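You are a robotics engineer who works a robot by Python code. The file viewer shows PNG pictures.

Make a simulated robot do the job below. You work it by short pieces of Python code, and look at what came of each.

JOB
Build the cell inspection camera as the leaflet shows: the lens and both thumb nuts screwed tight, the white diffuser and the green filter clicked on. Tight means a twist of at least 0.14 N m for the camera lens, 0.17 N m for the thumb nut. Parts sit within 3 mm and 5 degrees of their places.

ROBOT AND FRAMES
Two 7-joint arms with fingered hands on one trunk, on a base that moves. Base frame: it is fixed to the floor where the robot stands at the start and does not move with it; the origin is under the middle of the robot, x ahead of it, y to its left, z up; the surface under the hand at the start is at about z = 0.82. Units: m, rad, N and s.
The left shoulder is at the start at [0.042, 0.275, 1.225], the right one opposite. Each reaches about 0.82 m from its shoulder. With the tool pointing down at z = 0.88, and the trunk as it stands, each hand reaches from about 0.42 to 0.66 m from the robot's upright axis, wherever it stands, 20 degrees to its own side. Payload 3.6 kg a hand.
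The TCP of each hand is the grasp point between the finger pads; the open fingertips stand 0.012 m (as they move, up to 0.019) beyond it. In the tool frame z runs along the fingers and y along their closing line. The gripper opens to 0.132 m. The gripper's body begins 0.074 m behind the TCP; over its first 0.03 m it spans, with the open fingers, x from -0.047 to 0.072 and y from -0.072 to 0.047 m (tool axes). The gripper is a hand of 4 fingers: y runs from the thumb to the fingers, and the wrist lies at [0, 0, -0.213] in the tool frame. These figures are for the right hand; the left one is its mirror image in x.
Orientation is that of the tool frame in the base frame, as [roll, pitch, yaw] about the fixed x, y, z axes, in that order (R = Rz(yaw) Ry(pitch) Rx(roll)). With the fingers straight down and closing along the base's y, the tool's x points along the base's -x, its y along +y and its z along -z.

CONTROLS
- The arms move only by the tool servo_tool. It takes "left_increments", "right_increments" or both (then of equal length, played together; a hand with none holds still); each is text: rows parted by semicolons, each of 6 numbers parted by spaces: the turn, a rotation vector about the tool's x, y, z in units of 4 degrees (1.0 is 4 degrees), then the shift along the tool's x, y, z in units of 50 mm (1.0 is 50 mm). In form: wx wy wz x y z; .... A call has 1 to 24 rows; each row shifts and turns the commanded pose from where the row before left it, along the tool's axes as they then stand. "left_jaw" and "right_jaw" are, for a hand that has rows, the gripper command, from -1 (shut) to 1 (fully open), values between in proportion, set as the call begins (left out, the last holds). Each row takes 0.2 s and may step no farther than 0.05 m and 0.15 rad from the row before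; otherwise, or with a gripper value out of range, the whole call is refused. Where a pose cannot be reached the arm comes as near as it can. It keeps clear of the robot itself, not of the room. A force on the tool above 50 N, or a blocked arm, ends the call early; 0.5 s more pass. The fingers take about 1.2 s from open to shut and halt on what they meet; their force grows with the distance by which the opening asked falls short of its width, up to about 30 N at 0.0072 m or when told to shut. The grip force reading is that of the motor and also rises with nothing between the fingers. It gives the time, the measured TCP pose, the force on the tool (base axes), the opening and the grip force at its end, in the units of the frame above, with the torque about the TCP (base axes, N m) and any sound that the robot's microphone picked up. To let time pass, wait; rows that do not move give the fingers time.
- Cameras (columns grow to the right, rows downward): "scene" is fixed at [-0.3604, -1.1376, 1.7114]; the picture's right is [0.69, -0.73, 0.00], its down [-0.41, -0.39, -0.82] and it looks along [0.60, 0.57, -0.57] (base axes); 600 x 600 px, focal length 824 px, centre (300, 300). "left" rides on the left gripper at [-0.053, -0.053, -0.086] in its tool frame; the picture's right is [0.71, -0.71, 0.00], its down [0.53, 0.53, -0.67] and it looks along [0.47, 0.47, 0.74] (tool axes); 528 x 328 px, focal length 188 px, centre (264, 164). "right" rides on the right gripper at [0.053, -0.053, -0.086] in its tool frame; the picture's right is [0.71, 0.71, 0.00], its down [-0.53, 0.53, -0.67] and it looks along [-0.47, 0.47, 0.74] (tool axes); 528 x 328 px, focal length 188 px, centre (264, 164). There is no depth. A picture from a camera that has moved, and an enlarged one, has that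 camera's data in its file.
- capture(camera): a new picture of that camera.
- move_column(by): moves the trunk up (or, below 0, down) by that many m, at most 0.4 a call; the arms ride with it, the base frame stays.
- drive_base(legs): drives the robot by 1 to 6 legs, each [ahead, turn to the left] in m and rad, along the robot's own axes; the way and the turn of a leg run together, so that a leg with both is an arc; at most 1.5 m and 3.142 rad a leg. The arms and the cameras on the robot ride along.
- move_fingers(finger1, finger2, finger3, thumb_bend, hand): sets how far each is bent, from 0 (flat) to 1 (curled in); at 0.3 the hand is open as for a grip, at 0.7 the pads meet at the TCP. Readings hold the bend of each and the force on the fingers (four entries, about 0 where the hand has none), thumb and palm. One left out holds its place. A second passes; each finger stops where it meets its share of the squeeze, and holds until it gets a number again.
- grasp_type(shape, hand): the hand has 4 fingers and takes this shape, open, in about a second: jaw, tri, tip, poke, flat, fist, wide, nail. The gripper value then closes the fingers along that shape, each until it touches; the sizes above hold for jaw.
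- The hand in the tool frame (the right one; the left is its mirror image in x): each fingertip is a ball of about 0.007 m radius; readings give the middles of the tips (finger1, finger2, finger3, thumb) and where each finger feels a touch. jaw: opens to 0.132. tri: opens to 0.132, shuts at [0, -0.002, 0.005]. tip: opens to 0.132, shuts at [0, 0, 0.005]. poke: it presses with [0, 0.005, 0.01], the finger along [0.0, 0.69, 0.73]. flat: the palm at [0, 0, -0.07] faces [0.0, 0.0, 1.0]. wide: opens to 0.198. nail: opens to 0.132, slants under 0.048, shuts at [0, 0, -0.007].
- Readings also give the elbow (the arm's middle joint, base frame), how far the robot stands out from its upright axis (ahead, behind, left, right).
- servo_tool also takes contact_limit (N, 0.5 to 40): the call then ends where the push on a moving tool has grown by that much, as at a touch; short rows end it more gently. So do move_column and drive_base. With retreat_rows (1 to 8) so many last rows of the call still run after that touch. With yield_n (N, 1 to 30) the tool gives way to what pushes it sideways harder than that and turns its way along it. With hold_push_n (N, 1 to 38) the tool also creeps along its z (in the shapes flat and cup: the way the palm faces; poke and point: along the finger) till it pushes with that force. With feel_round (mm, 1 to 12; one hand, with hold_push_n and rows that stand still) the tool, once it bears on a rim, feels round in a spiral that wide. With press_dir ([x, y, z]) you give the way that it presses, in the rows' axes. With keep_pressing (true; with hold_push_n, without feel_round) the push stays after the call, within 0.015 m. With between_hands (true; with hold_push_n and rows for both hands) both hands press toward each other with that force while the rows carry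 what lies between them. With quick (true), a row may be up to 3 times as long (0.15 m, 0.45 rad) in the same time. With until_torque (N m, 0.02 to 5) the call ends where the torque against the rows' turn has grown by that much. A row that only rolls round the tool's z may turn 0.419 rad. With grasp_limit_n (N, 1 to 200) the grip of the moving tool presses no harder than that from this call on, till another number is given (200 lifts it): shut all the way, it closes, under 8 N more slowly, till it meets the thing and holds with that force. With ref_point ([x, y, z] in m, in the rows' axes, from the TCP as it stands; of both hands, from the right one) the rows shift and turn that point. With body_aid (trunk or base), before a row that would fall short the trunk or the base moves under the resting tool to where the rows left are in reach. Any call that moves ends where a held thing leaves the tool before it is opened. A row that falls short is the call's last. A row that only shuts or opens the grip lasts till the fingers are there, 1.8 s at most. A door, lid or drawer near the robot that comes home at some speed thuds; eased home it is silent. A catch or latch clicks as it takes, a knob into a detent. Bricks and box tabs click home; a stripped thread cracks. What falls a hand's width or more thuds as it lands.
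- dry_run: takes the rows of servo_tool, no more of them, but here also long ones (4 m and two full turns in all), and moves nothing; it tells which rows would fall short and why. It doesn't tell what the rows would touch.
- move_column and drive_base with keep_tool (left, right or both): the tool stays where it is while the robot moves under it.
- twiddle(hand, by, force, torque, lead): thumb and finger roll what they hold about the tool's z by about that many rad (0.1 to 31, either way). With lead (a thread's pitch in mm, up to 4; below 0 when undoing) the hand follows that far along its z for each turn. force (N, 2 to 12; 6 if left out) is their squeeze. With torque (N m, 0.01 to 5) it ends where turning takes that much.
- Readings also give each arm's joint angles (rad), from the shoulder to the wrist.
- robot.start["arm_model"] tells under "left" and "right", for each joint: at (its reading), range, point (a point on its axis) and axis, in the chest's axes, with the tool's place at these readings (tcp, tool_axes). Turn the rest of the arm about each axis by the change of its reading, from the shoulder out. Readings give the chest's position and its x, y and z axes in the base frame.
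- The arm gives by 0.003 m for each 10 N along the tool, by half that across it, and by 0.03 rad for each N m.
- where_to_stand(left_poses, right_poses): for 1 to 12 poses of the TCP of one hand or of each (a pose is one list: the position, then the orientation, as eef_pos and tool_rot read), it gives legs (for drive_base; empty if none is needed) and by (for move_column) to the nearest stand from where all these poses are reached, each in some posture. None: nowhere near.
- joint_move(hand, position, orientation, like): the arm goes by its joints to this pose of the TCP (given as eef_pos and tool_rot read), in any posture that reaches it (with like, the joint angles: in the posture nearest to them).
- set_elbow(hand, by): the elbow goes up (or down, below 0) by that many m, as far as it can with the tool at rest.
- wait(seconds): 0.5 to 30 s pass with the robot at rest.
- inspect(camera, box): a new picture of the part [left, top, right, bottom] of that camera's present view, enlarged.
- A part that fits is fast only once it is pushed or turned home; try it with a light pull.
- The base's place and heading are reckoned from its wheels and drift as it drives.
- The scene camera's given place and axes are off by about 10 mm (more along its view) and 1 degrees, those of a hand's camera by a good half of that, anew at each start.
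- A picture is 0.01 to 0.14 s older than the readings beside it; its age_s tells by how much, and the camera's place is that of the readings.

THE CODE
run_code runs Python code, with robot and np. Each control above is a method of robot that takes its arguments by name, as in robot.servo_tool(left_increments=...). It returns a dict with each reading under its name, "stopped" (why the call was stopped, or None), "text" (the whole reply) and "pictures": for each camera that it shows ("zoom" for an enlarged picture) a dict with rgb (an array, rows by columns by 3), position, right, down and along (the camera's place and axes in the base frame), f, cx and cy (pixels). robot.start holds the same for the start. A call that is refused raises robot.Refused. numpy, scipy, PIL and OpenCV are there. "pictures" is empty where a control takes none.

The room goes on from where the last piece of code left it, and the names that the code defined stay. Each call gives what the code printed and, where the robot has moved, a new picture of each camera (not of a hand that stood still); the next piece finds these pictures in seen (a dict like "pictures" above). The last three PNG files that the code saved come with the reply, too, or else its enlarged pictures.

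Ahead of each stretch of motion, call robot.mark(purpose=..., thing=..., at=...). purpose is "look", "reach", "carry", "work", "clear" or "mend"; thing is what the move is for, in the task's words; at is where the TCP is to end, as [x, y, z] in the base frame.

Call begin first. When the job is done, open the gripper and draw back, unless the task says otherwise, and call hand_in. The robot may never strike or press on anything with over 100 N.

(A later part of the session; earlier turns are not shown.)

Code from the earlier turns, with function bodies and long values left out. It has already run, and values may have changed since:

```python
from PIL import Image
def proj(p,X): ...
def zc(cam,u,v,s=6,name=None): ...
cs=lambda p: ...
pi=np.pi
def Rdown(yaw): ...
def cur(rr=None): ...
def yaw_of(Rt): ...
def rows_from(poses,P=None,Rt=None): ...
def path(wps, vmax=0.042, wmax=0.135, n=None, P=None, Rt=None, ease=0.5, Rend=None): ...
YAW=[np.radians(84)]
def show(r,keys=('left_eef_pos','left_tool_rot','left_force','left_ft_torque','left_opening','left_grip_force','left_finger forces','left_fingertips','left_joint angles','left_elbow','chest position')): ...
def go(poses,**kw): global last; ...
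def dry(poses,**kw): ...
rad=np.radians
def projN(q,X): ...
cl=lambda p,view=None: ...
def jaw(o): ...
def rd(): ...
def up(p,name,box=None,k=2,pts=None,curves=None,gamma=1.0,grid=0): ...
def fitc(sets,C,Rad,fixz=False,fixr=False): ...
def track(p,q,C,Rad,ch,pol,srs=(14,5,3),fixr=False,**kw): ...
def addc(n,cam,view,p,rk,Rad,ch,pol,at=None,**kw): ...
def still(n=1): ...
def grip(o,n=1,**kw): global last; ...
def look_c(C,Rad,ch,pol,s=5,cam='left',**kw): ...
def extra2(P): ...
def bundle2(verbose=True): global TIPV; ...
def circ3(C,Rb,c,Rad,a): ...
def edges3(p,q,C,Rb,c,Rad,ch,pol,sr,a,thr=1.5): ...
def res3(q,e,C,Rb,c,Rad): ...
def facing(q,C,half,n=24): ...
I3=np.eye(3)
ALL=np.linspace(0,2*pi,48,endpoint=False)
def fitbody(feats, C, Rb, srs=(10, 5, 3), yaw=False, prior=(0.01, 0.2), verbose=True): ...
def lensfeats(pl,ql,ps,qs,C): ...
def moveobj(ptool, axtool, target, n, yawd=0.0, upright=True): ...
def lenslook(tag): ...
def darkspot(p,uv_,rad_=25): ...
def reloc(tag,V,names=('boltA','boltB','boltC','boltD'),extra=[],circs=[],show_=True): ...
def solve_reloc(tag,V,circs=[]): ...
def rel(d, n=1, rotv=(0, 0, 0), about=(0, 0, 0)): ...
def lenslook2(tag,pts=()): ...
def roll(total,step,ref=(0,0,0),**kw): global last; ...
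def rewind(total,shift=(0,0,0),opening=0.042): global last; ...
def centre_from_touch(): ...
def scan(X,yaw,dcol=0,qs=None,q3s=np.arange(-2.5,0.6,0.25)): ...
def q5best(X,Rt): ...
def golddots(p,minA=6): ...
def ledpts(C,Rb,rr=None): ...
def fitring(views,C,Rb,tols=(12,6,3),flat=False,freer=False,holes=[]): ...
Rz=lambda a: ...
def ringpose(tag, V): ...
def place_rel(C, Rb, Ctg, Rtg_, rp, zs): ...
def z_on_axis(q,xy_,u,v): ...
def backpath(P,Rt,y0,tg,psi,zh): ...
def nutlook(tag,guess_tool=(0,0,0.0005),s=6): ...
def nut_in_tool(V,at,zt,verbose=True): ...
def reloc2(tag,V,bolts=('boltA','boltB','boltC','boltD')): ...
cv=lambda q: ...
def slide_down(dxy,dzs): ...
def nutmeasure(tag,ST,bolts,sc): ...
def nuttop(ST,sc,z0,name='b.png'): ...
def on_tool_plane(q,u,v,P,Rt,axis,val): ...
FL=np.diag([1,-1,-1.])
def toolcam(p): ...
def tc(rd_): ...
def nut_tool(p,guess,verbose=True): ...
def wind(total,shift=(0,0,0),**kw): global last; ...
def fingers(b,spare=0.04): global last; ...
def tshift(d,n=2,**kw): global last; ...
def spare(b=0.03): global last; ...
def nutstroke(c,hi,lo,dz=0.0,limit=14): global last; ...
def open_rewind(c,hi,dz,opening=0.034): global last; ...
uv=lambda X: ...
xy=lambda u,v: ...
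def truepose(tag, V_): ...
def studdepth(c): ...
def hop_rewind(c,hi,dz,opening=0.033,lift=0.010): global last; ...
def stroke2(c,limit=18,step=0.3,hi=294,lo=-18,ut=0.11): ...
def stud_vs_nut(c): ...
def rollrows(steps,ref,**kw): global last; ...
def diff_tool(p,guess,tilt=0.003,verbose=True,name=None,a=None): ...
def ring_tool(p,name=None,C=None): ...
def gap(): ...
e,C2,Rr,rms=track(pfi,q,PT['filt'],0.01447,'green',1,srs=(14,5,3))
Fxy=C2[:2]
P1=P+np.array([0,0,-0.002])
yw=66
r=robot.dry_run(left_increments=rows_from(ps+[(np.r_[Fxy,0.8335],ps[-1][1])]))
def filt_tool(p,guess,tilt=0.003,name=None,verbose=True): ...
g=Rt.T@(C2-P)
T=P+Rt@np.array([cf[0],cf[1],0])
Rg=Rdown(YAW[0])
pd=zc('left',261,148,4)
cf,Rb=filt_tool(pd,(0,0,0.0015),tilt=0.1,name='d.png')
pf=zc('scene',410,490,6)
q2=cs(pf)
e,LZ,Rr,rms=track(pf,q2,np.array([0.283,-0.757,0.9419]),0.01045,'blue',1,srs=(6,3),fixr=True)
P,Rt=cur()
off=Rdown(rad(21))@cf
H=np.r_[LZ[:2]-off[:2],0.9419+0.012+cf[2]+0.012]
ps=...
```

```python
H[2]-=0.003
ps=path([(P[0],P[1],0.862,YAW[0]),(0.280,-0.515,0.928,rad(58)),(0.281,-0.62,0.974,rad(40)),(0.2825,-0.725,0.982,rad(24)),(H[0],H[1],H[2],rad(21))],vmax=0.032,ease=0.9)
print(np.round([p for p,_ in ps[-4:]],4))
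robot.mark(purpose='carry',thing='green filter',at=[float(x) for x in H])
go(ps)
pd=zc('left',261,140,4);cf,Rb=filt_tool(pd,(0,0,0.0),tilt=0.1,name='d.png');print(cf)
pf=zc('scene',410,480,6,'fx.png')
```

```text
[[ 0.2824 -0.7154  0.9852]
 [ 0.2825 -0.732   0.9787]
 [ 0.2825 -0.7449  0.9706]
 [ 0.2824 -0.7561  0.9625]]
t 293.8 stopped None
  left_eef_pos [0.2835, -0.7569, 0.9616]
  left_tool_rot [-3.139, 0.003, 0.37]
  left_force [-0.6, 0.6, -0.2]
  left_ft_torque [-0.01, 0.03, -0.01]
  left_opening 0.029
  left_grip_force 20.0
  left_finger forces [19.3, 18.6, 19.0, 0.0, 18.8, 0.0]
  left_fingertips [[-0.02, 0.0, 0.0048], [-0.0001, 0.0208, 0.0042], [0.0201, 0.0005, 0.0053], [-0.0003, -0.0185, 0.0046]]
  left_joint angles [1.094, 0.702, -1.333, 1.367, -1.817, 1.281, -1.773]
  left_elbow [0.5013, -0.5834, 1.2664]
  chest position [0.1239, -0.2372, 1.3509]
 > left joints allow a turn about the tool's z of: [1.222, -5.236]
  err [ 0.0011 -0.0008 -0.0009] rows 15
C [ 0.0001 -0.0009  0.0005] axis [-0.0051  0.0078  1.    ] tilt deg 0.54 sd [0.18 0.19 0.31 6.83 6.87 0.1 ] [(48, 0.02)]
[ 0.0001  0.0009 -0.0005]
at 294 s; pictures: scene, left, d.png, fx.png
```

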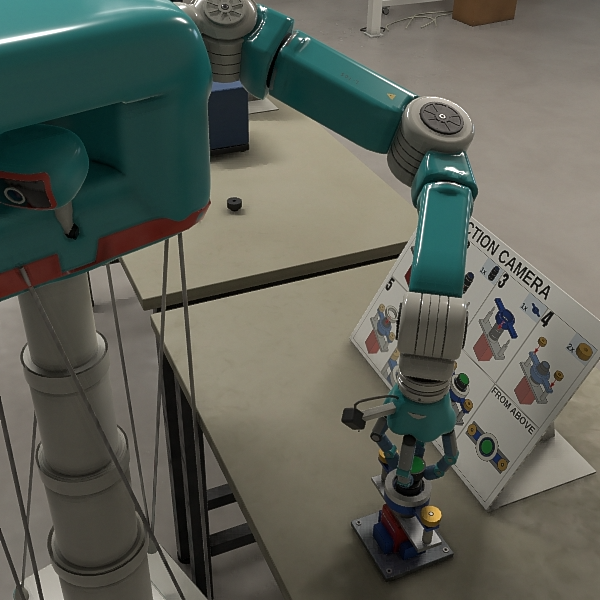

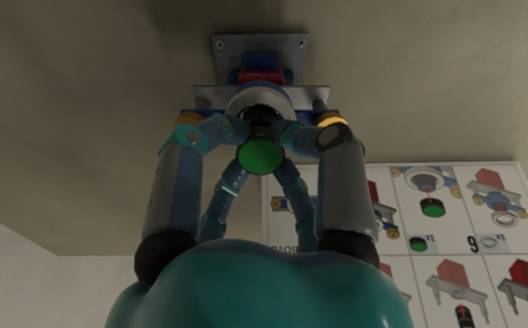

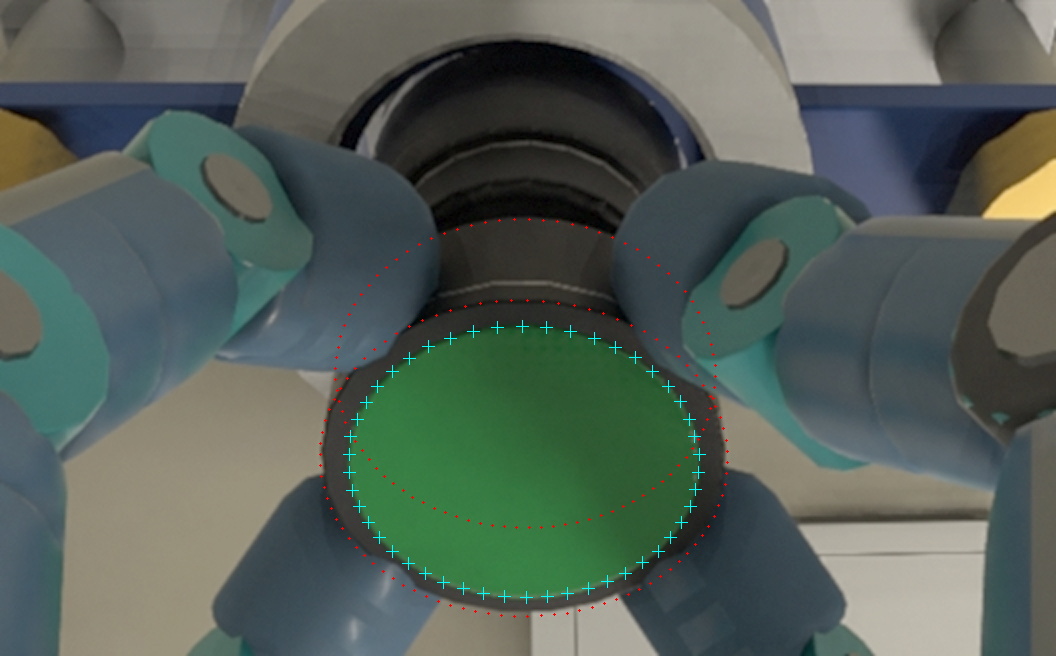

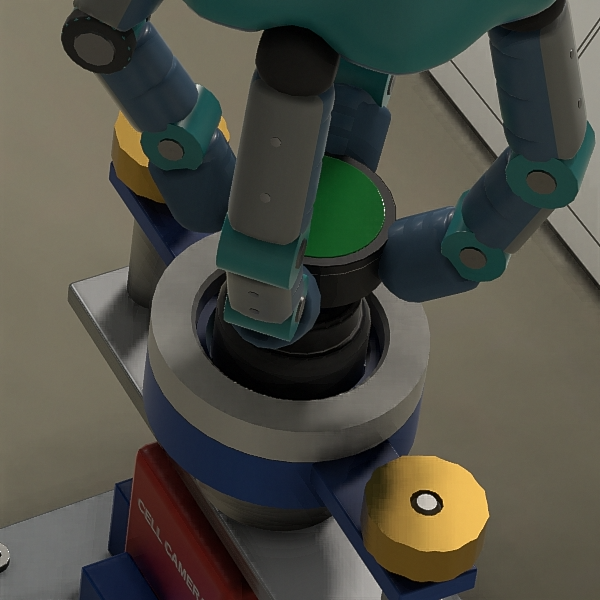

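```python
def filt_offset(pf,cf,names=('r.png','fx.png')):
    P,Rt=cur();q2=cs(pf)
    e,Dw,Rr,rms=track(pf,q2,np.array([0.2823,-0.7568,0.9283]),0.02896,'gray',1,srs=(5,3),a0=rad(150),a1=rad(290),fixr=True);print('diffuser (scene)',Dw,rms,len(e))
    ph=zc('left',261,122,4);q=toolcam(ph);X=FL@(Rt.T@(Dw-P));a=facing(q,X,1.15,30)
    Cd,Rb,E=fitbody([(ph,q,(0,0,0),0.02896,'gray',1,a),(ph,q,(0,0,-0.001),0.0195,'gray',-1,facing(q,X,1.0,24))],X,FL@Rt.T,srs=(10,5,3),prior=(0.003,0.003))
    dt=FL@Cd;print('diffuser in tool',dt,'kin',FL@X)
    up(ph,names[0],k=2,gamma=0.7,pts=[tuple(x) for x in np.vstack(E)],curves=[projN(q,circ3(Cd,Rb,(0,0,0),0.02896,np.linspace(0,2*pi,120)))])
    Fw=Dw+Rt@(cf-dt);print('filter (hand cam)',Fw,'kin',P+Rt@cf)
    e2,Fs,Rr,rms=track(pf,q2,Fw,0.01447,'green',1,srs=(8,4,3),a0=rad(-135),a1=rad(30),fixr=True);print('filter (scene at that z)',Fs,rms,len(e2))
    up(pf,names[1],k=2,box=(100,100,500,500),gamma=0.7,pts=[tuple(x) for x in np.vstack([e,e2])])
    return Dw,Fw,Fs
Dw,Fw,Fs=filt_offset(pf,cf);print('lens',LZ)
```

```text
diffuser (scene) [ 0.2824 -0.7567  0.9283] 0.340113184040024 22
C [-0.0019 -0.     -0.0337] axis [-0.003  0.002  1.   ] tilt deg 0.21 sd [0.31 0.22 0.87 3.24 2.99 0.1 ] [(17, 0.2), (21, 0.25)]
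diffuser in tool [-0.0019  0.      0.0337] kin [-0.0008 -0.0005  0.0333]
filter (hand cam) [ 0.2848 -0.7568  0.9625] kin [ 0.284  -0.7577  0.9621]
filter (scene at that z) [ 0.2844 -0.7571  0.9625] 0.46349448405873495 48
lens [ 0.2829 -0.7568  0.9419]
at 294 s; pictures: r.png, fx.png
```

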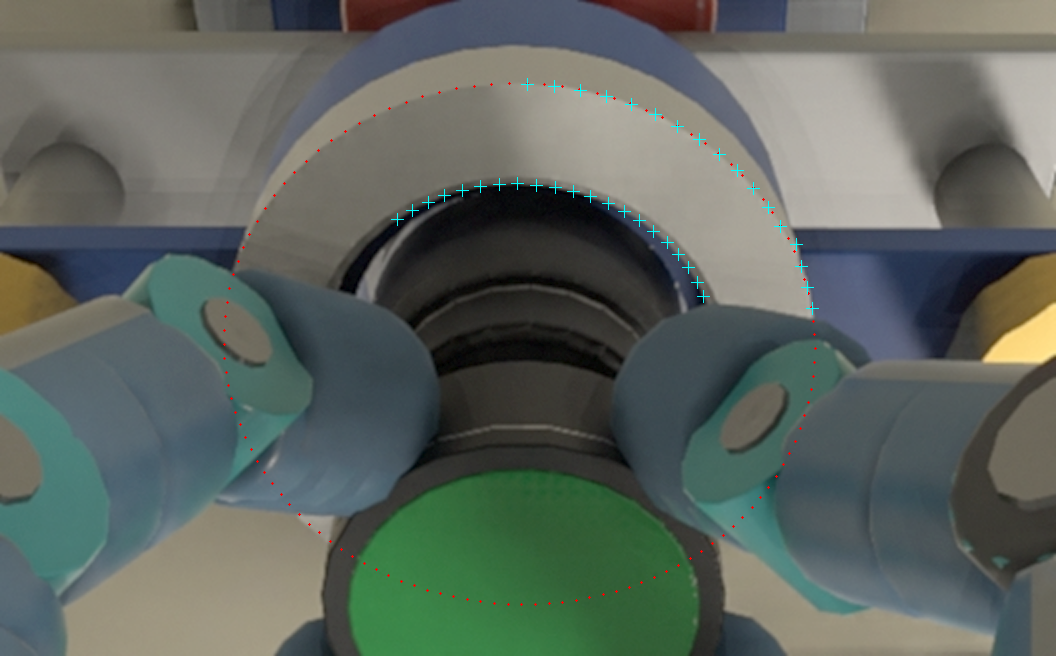

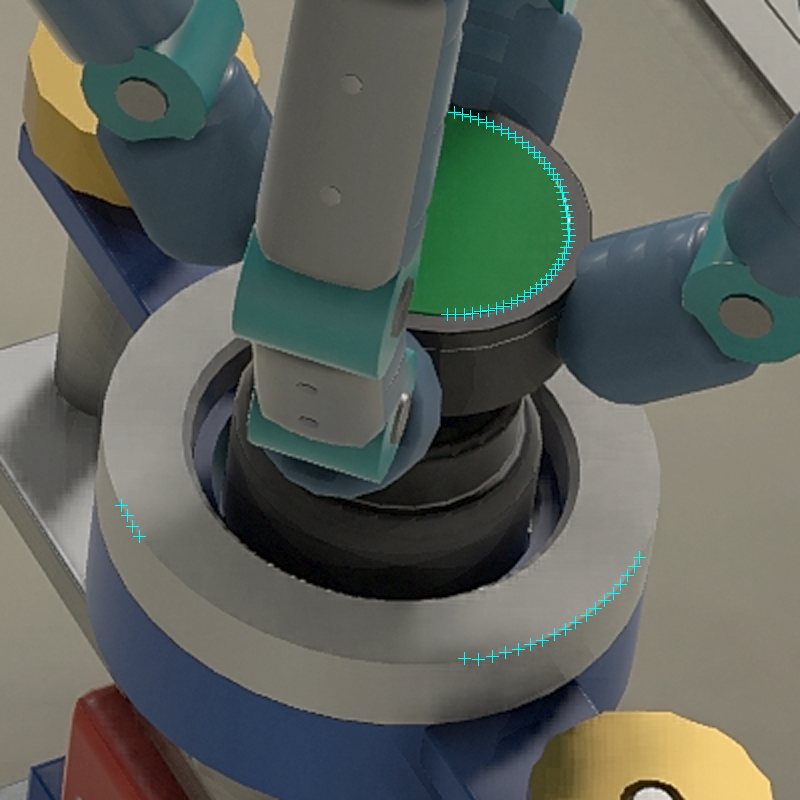

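```python
P,Rt=cur();Rg=Rdown(YAW[0])
ps=[(P+np.array([-0.0015,0.0003,-dz]),Rg) for dz in (0.003,0.0062)]
robot.mark(purpose='carry',thing='green filter',at=[float(x) for x in ps[-1][0]])
go(ps)
pd=zc('left',261,140,4);cf,Rb=filt_tool(pd,(0,0,0.0),tilt=0.1);print(cf)
pf=zc('scene',410,480,6)
Dw,Fw,Fs=filt_offset(pf,cf);print('lens',LZ)
```

```text
t 294.4 stopped None
  left_eef_pos [0.2816, -0.7559, 0.9565]
  left_tool_rot [3.138, -0.002, 0.362]
  left_force [0.2, 0.1, 0.0]
  left_ft_torque [0.03, -0.01, 0.03]
  left_opening 0.029
  left_grip_force 19.9
  left_finger forces [19.3, 18.7, 19.0, 0.1, 18.8, 0.0]
  left_fingertips [[-0.02, 0.0, 0.0048], [-0.0001, 0.0208, 0.0042], [0.0201, 0.0005, 0.0053], [-0.0003, -0.0185, 0.0046]]
  left_joint angles [1.089, 0.689, -1.342, 1.358, -1.831, 1.272, -1.773]
  left_elbow [0.4967, -0.5855, 1.2657]
  chest position [0.1239, -0.2373, 1.3509]
 > left joints allow a turn about the tool's z of: [1.222, -5.236]
  err [-0.0004  0.0007  0.0011] rows 2
C [ 0.0001 -0.0009  0.0005] axis [-0.0062  0.0083  0.9999] tilt deg 0.6 sd [0.17 0.18 0.3  6.8  6.86 0.1 ] [(48, 0.03)]
[ 0.0001  0.0009 -0.0005]
diffuser (scene) [ 0.2824 -0.7567  0.9283] 0.2010447857792256 12
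C [-0.0004 -0.0012 -0.0281] axis [ 0.002  -0.0039  1.    ] tilt deg 0.25 sd [0.38 0.28 1.01 3.06 3.   0.1 ] [(10, 0.19), (17, 0.17)]
diffuser in tool [-0.0004  0.0012  0.0281] kin [0.0004 0.0009 0.0282]
filter (hand cam) [ 0.2828 -0.7562  0.9569] kin [ 0.2821 -0.7567  0.957 ]
filter (scene at that z) [ 0.2822 -0.7567  0.9569] 0.35914038144013355 46
lens [ 0.2829 -0.7568  0.9419]
at 294 s; pictures: scene, left, r.png, fx.png
```

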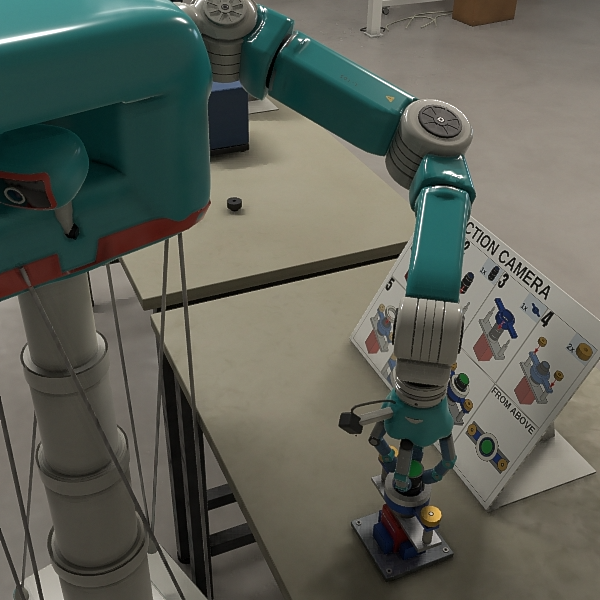

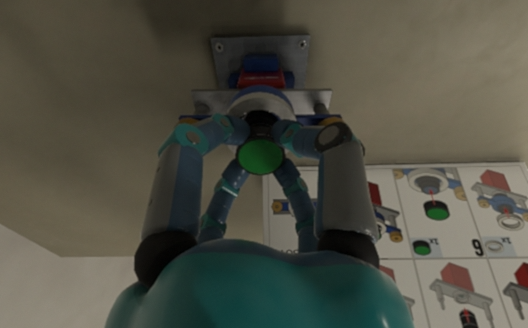

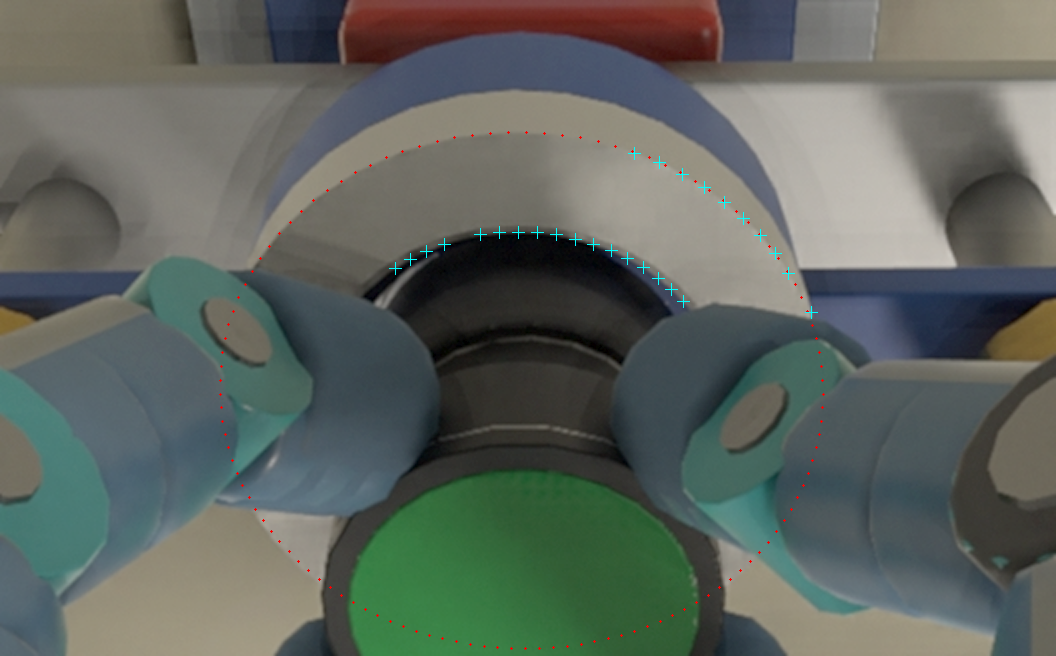

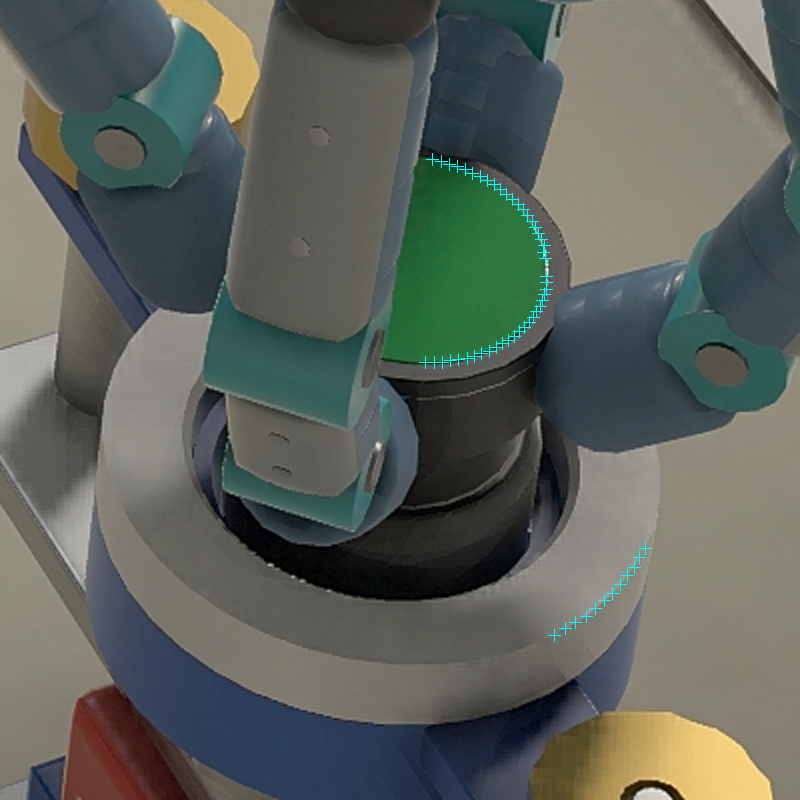

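```python
robot.mark(purpose='work',thing='green filter',at=[0.2823,-0.756,0.9445])
rows=['0 0 0 %.5f %.5f %.5f'%(0.00043/0.05,0.00027/0.05,0.0012/0.05)]+['0 0 0 0 0 %.5f'%(0.002/0.05)]*8+['0 0 0 0 0 0']*2
last=robot.servo_tool(left_increments='; '.join(rows),contact_limit=15);show(last);print(last['left_touch'])
pd=zc('left',261,140,4);cf,Rb=filt_tool(pd,(0,0,-0.001),tilt=0.1);print(cf)
pf=zc('scene',410,480,6)
Dw,Fw,Fs=filt_offset(pf,cf);print('lens',LZ)
```

```text
t 296.8 stopped None
  left_eef_pos [0.2823, -0.755, 0.9445]
  left_tool_rot [3.135, -0.003, 0.364]
  left_force [2.3, 0.6, 11.5]
  left_ft_torque [0.06, 0.02, -0.01]
  left_opening 0.0295
  left_grip_force 20.0
  left_finger forces [20.7, 18.0, 20.6, 0.0, 19.0, 0.0]
  left_fingertips [[-0.0191, -0.0005, 0.0041], [-0.0001, 0.0208, 0.0042], [0.0204, 0.0002, 0.0041], [-0.0003, -0.0185, 0.0046]]
  left_joint angles [1.075, 0.672, -1.349, 1.328, -1.843, 1.251, -1.785]
  left_elbow [0.4941, -0.5849, 1.256]
  chest position [0.1258, -0.2355, 1.3514]
 > left joints allow a turn about the tool's z of: [1.222, -5.236]
 > heard: snap
[[-0.0161, 0.0001, 0.0042], [0.0007, 0.0168, 0.0037], [0.0177, -0.0002, 0.0042], [-0.0001, -0.0158, 0.0036]]
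C [ 0.0004 -0.001   0.0014] axis [-0.0052 -0.0027  1.    ] tilt deg 0.34 sd [0.17 0.18 0.3  6.66 6.73 0.1 ] [(48, 0.05)]
[ 0.0004  0.001  -0.0014]
diffuser (scene) [ 0.2836 -0.7574  0.9283] 0.069307946925742 2
C [-0.0016 -0.001  -0.015 ] axis [ 0.003  -0.0066  1.    ] tilt deg 0.41 sd [1.2  0.89 2.67 3.   3.   0.1 ] [(1, 0.8), (10, 0.38)]
diffuser in tool [-0.0016  0.001   0.015 ] kin [0.0003 0.0026 0.0162]
filter (hand cam) [ 0.2853 -0.7566  0.9447] kin [ 0.283  -0.7558  0.9459]
filter (scene at that z) [ 0.284  -0.756   0.9447] 0.39291378072340877 47
lens [ 0.2829 -0.7568  0.9419]
at 297 s; pictures: scene, left, r.png, fx.png
```

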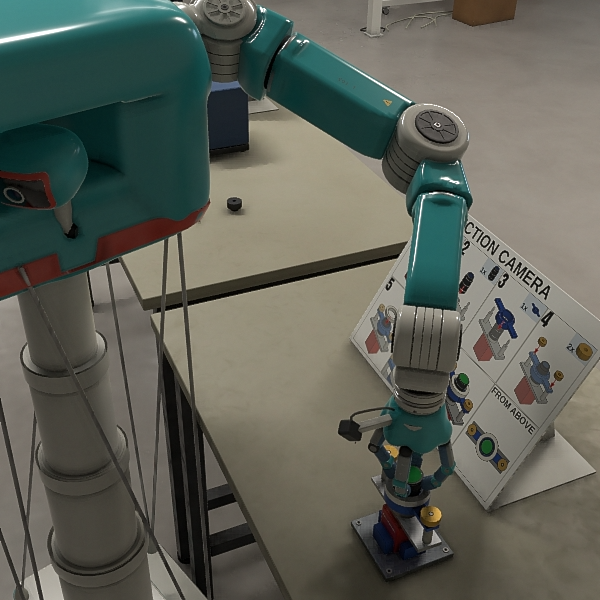

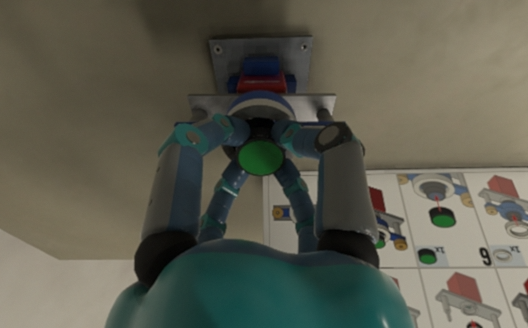

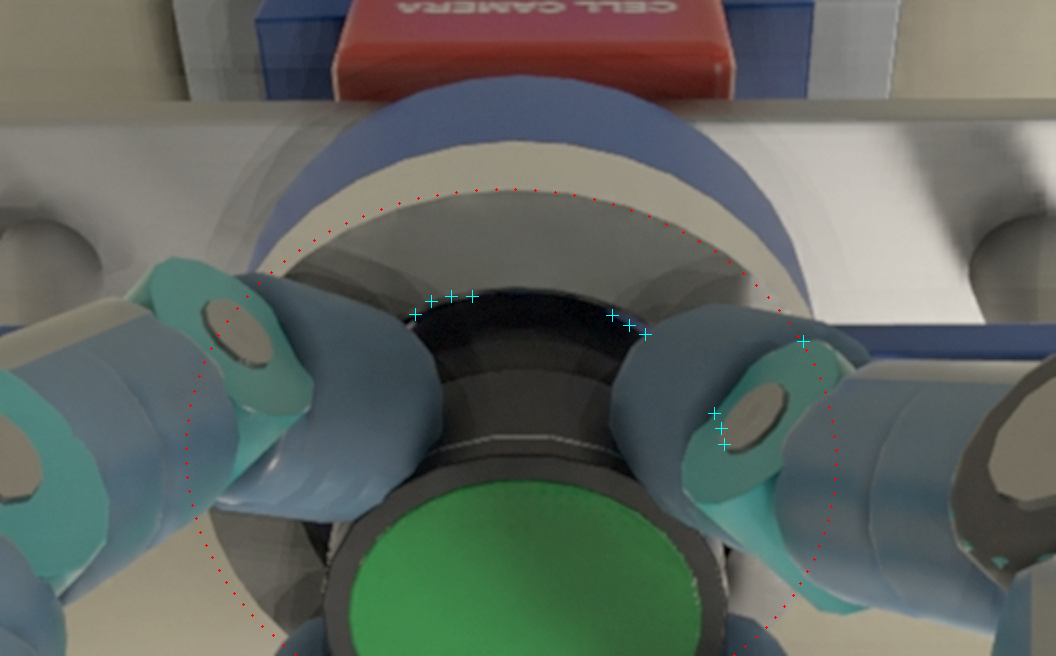

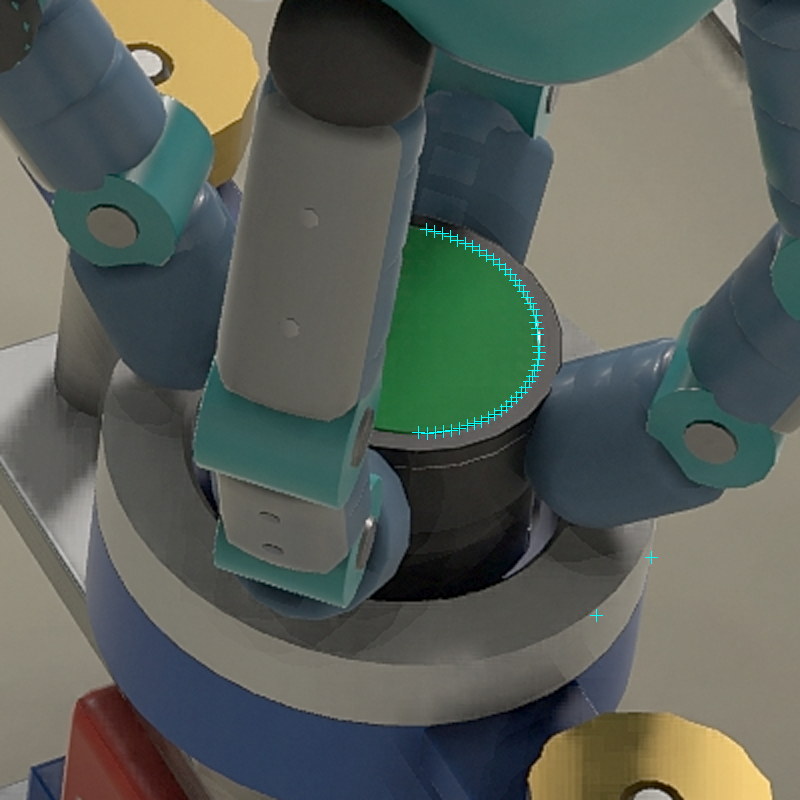

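```python
robot.mark(purpose='work',thing='green filter',at=[0.2823,-0.756,0.946])
last=robot.servo_tool(left_increments='0 0 0 0 0 -0.06; 0 0 0 0 0 -0.055; 0 0 0 0 0 -0.035; 0 0 0 0 0 0; 0 0 0 0 0 0; 0 0 0 0 0 0');show(last)
pf=zc('scene',410,480,6,'fx.png');q2=cs(pf)
e2,Fs,Rr,rms=track(pf,q2,np.array([0.2829,-0.7568,0.9459]),0.01447,'green',1,srs=(8,4,3),a0=rad(-135),a1=rad(30),fixr=True);print('filter (scene at z=.9459)',Fs,rms,len(e2))
```

```text
t 298.1 stopped None
  left_eef_pos [0.2824, -0.7555, 0.947]
  left_tool_rot [3.138, -0.005, 0.361]
  left_force [0.5, -1.4, -2.7]
  left_ft_torque [0.03, 0.0, 0.03]
  left_opening 0.0295
  left_grip_force 19.9
  left_finger forces [20.6, 18.3, 19.7, 0.1, 17.7, 0.0]
  left_fingertips [[-0.0191, -0.0005, 0.0041], [-0.0001, 0.0208, 0.0042], [0.0195, -0.0003, 0.0054], [-0.0003, -0.0185, 0.0046]]
  left_joint angles [1.077, 0.675, -1.349, 1.339, -1.84, 1.255, -1.78]
  left_elbow [0.4959, -0.5835, 1.2565]
  chest position [0.1245, -0.238, 1.3509]
 > left joints allow a turn about the tool's z of: [1.222, -5.236]
filter (scene at z=.9459) [ 0.2834 -0.7557  0.9459] 0.3701183393937123 46
at 298 s; pictures: scene, fx.png
```

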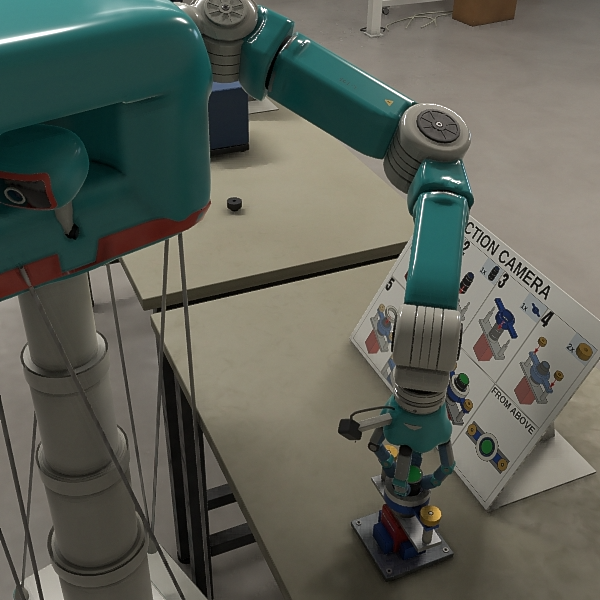

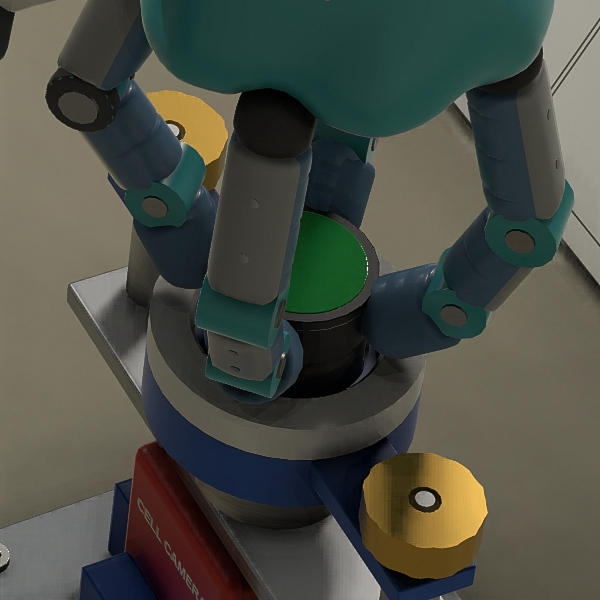

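```python
P,Rt=cur();P1=P+np.array([0,0,-0.0012])
ps=[(P1,Rt),(P1,Rt)]+path([(P[0],P[1],0.975,rad(21)),(0.286,-0.745,1.02,rad(21)),(0.305,-0.69,1.075,rad(21))],vmax=0.028,P=P1,Rt=Rt,ease=0.8)
r=robot.dry_run(left_increments=rows_from(ps));print(r['text'])
if 'every row is in reach' in r['text']:
    robot.mark(purpose='clear',thing='green filter',at=[0.305,-0.69,1.075])
    go(ps,left_jaw=1)
    pf=zc('scene',410,490,6,'fx.png')
    pf2=zc('scene',405,515,4,'fx2.png')
    p0=robot.capture(camera='left')['pictures']['left'];u,v=proj(cl(p0),np.array([0.2829,-0.7568,0.92]));print(u,v)
    ph=zc('left',u,v,3);up(ph,'h.png',k=2,gamma=0.7)
```

```text
every row is in reach
left fingertips at the last pose, as now bent (base frame): [[0.288, -0.697, 1.07], [0.313, -0.71, 1.07], [0.324, -0.683, 1.069], [0.299, -0.672, 1.07]]
t 300.3 stopped None
  left_eef_pos [0.3058, -0.6906, 1.0755]
  left_tool_rot [-3.141, 0.001, 0.37]
  left_force [-0.5, -1.1, -0.5]
  left_ft_torque [0.03, 0.01, 0.03]
  left_opening 0.1316
  left_grip_force 0.0
  left_finger forces [0.0, 0.0, 0.0, 0.0, 0.0, 0.0]
  left_fingertips [[-0.0732, -0.0007, 0.0048], [0.0, 0.0727, 0.006], [0.0726, 0.0004, 0.0051], [-0.0005, -0.0736, 0.0062]]
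  left_joint angles [1.176, 0.983, -1.251, 1.874, -1.712, 1.445, -1.541]
  left_elbow [0.5647, -0.568, 1.3286]
  chest position [0.1256, -0.2381, 1.3509]
 > left joints allow a turn about the tool's z of: [1.396, -4.712]
  err [ 0.0008 -0.0006  0.0005] rows 9
208.57145335034494 84.39941303491548
at 300 s; pictures: scene, left, fx.png, fx2.png, h.png
```

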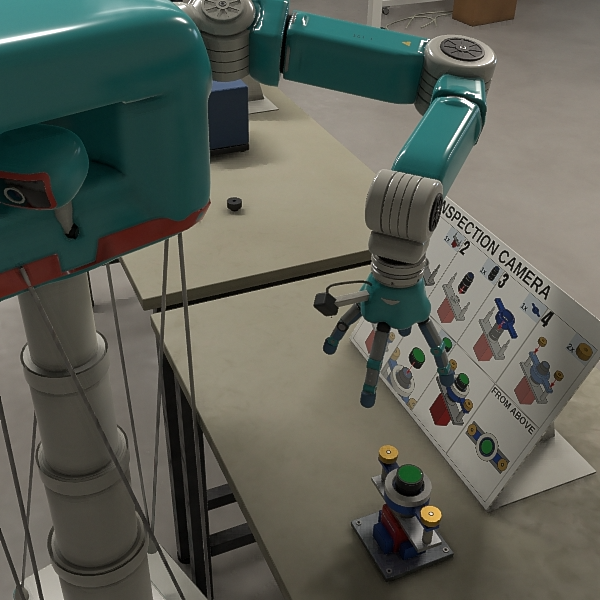

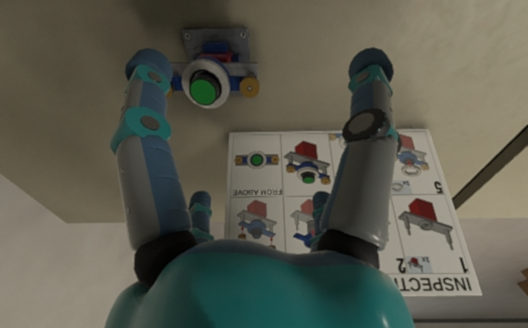

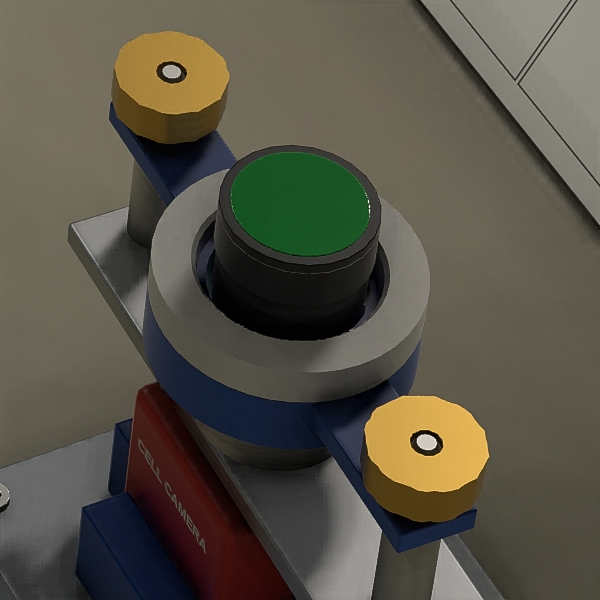

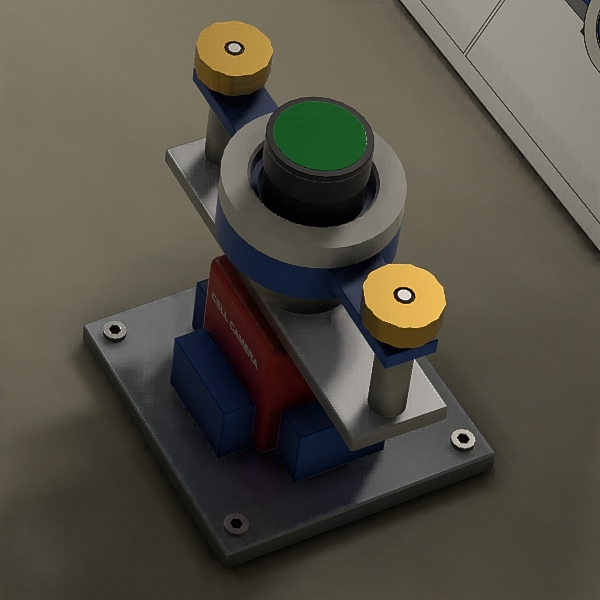

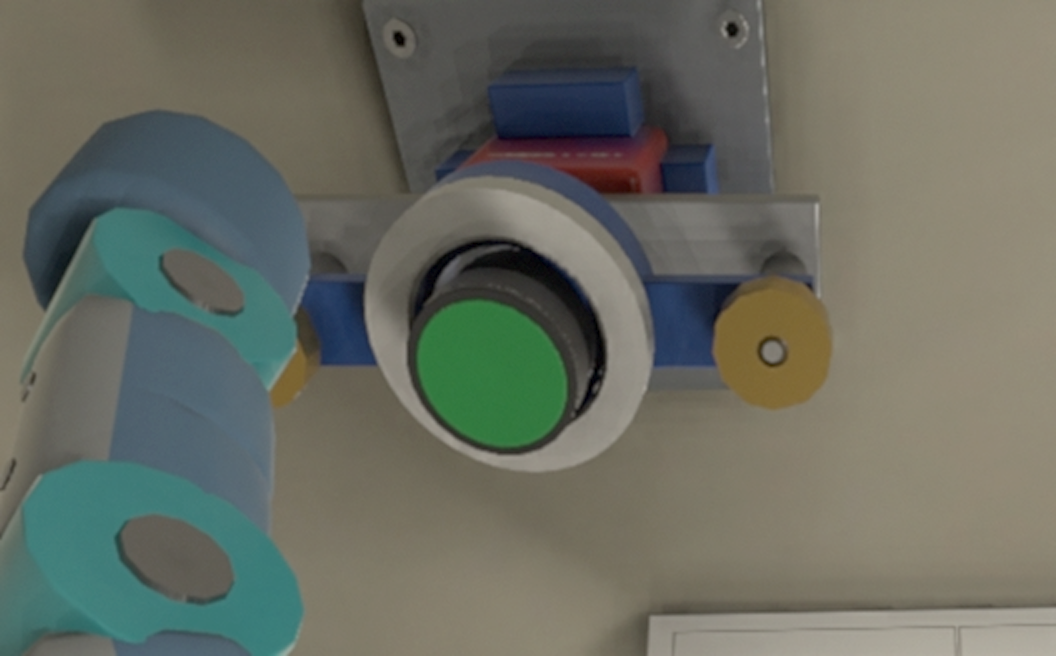

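```python
q2=cs(pf);q=cl(ph)
C,Rb,E=fitbody([(pf,q2,(0,0,0),0.01447,'green',1,ALL),(ph,q,(0,0,0),0.01447,'green',1,ALL)],np.array([0.2829,-0.7568,0.9459]),I3,srs=(8,4,3),prior=(0.005,0.2))
C,Rb,E=fitbody([(pf,q2,(0,0,0),0.01447,'green',1,ALL)],np.array([0.2829,-0.7568,0.9459]),I3,srs=(8,4,3),prior=(0.0007,0.2))
a=np.r_[np.linspace(rad(95),rad(330),48)]
C,Rb,E=fitbody([(pf,q2,(0,0,0),0.02896,'gray',0,a)],np.array([0.2824,-0.7567,0.9283]),I3,srs=(4,3),prior=(0.0007,0.2))
p=zc('left',283,163,5);im=up(p,None,k=2,gamma=0.7);Image.fromarray(im[::-1,::-1]).save('leaf.png')
p=zc('scene',470,410,4,'leaf2.png')
s0=robot.start['pictures']['scene']['rgb'];s1=robot.capture(camera='scene')['pictures']['scene']['rgb']
Image.fromarray(np.hstack([s0,s1])).save('cmp.png')
```

```text
C [ 0.2825 -0.7571  0.9469] axis [-0.0009  0.0019  1.    ] tilt deg 0.12 sd [0.12 0.08 0.14 7.8  6.99 0.1 ] [(47, 0.23), (48, 1.22)]
C [ 0.2831 -0.7566  0.946 ] axis [ 0.     -0.0009  1.    ] tilt deg 0.05 sd [0.46 0.29 0.56 7.05 5.86 0.1 ] [(48, 0.18)]
C [ 0.2824 -0.7567  0.9282] axis [ 0.001 -0.     1.   ] tilt deg 0.05 sd [0.41 0.25 0.49 5.17 5.81 0.1 ] [(41, 0.22)]
at 300 s; pictures: leaf.png, leaf2.png, cmp.png
```

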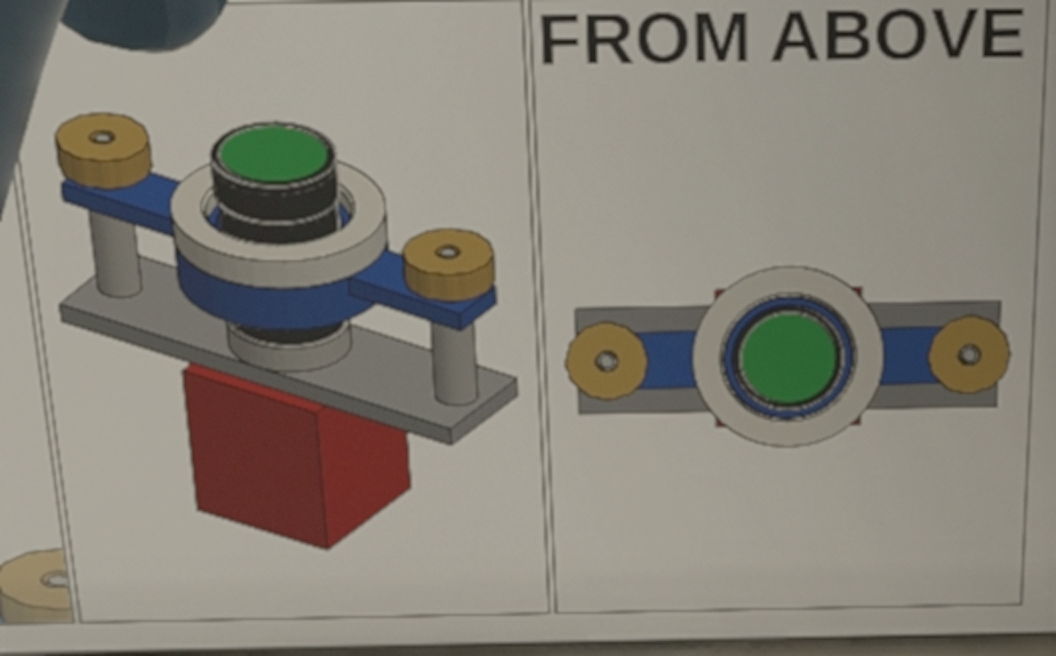

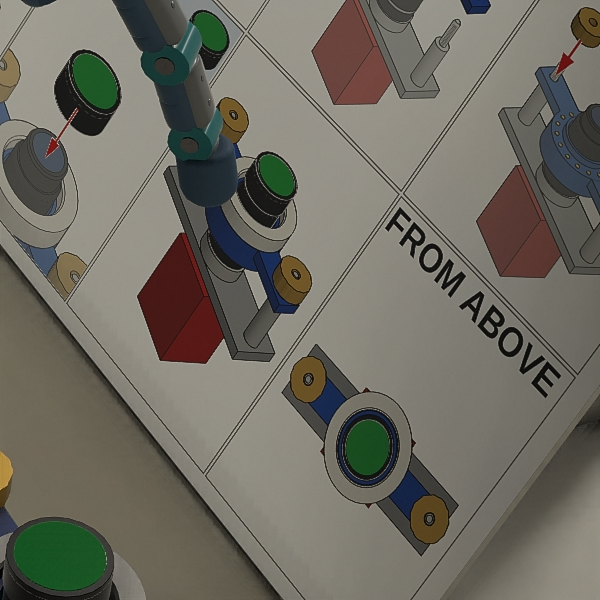

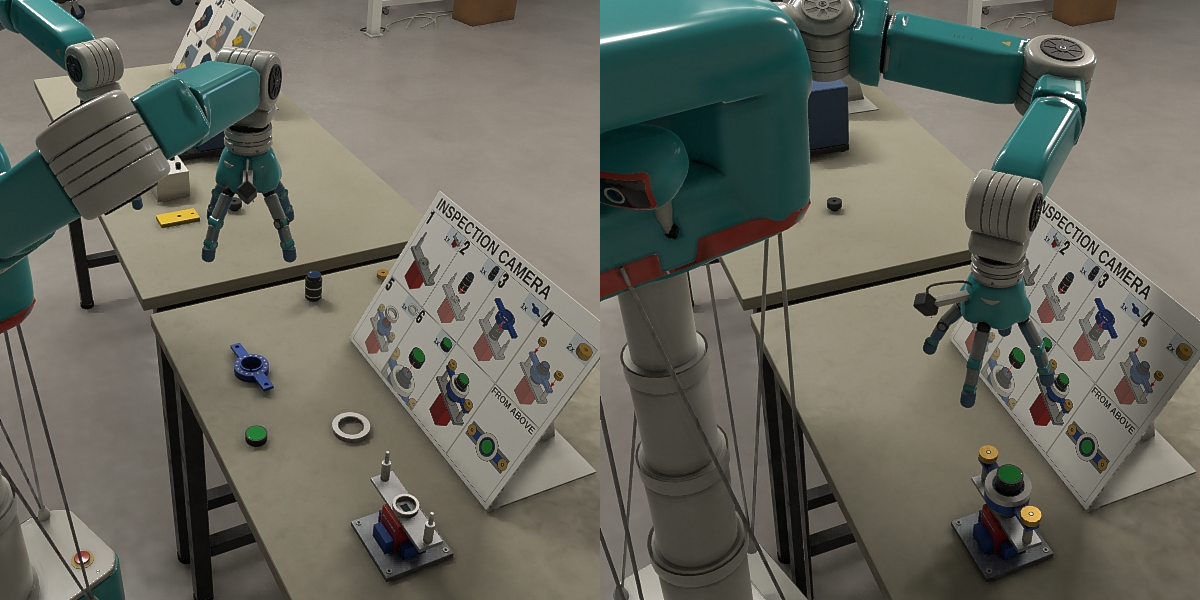

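Request:
hand_in()

```text
Handed in.
```

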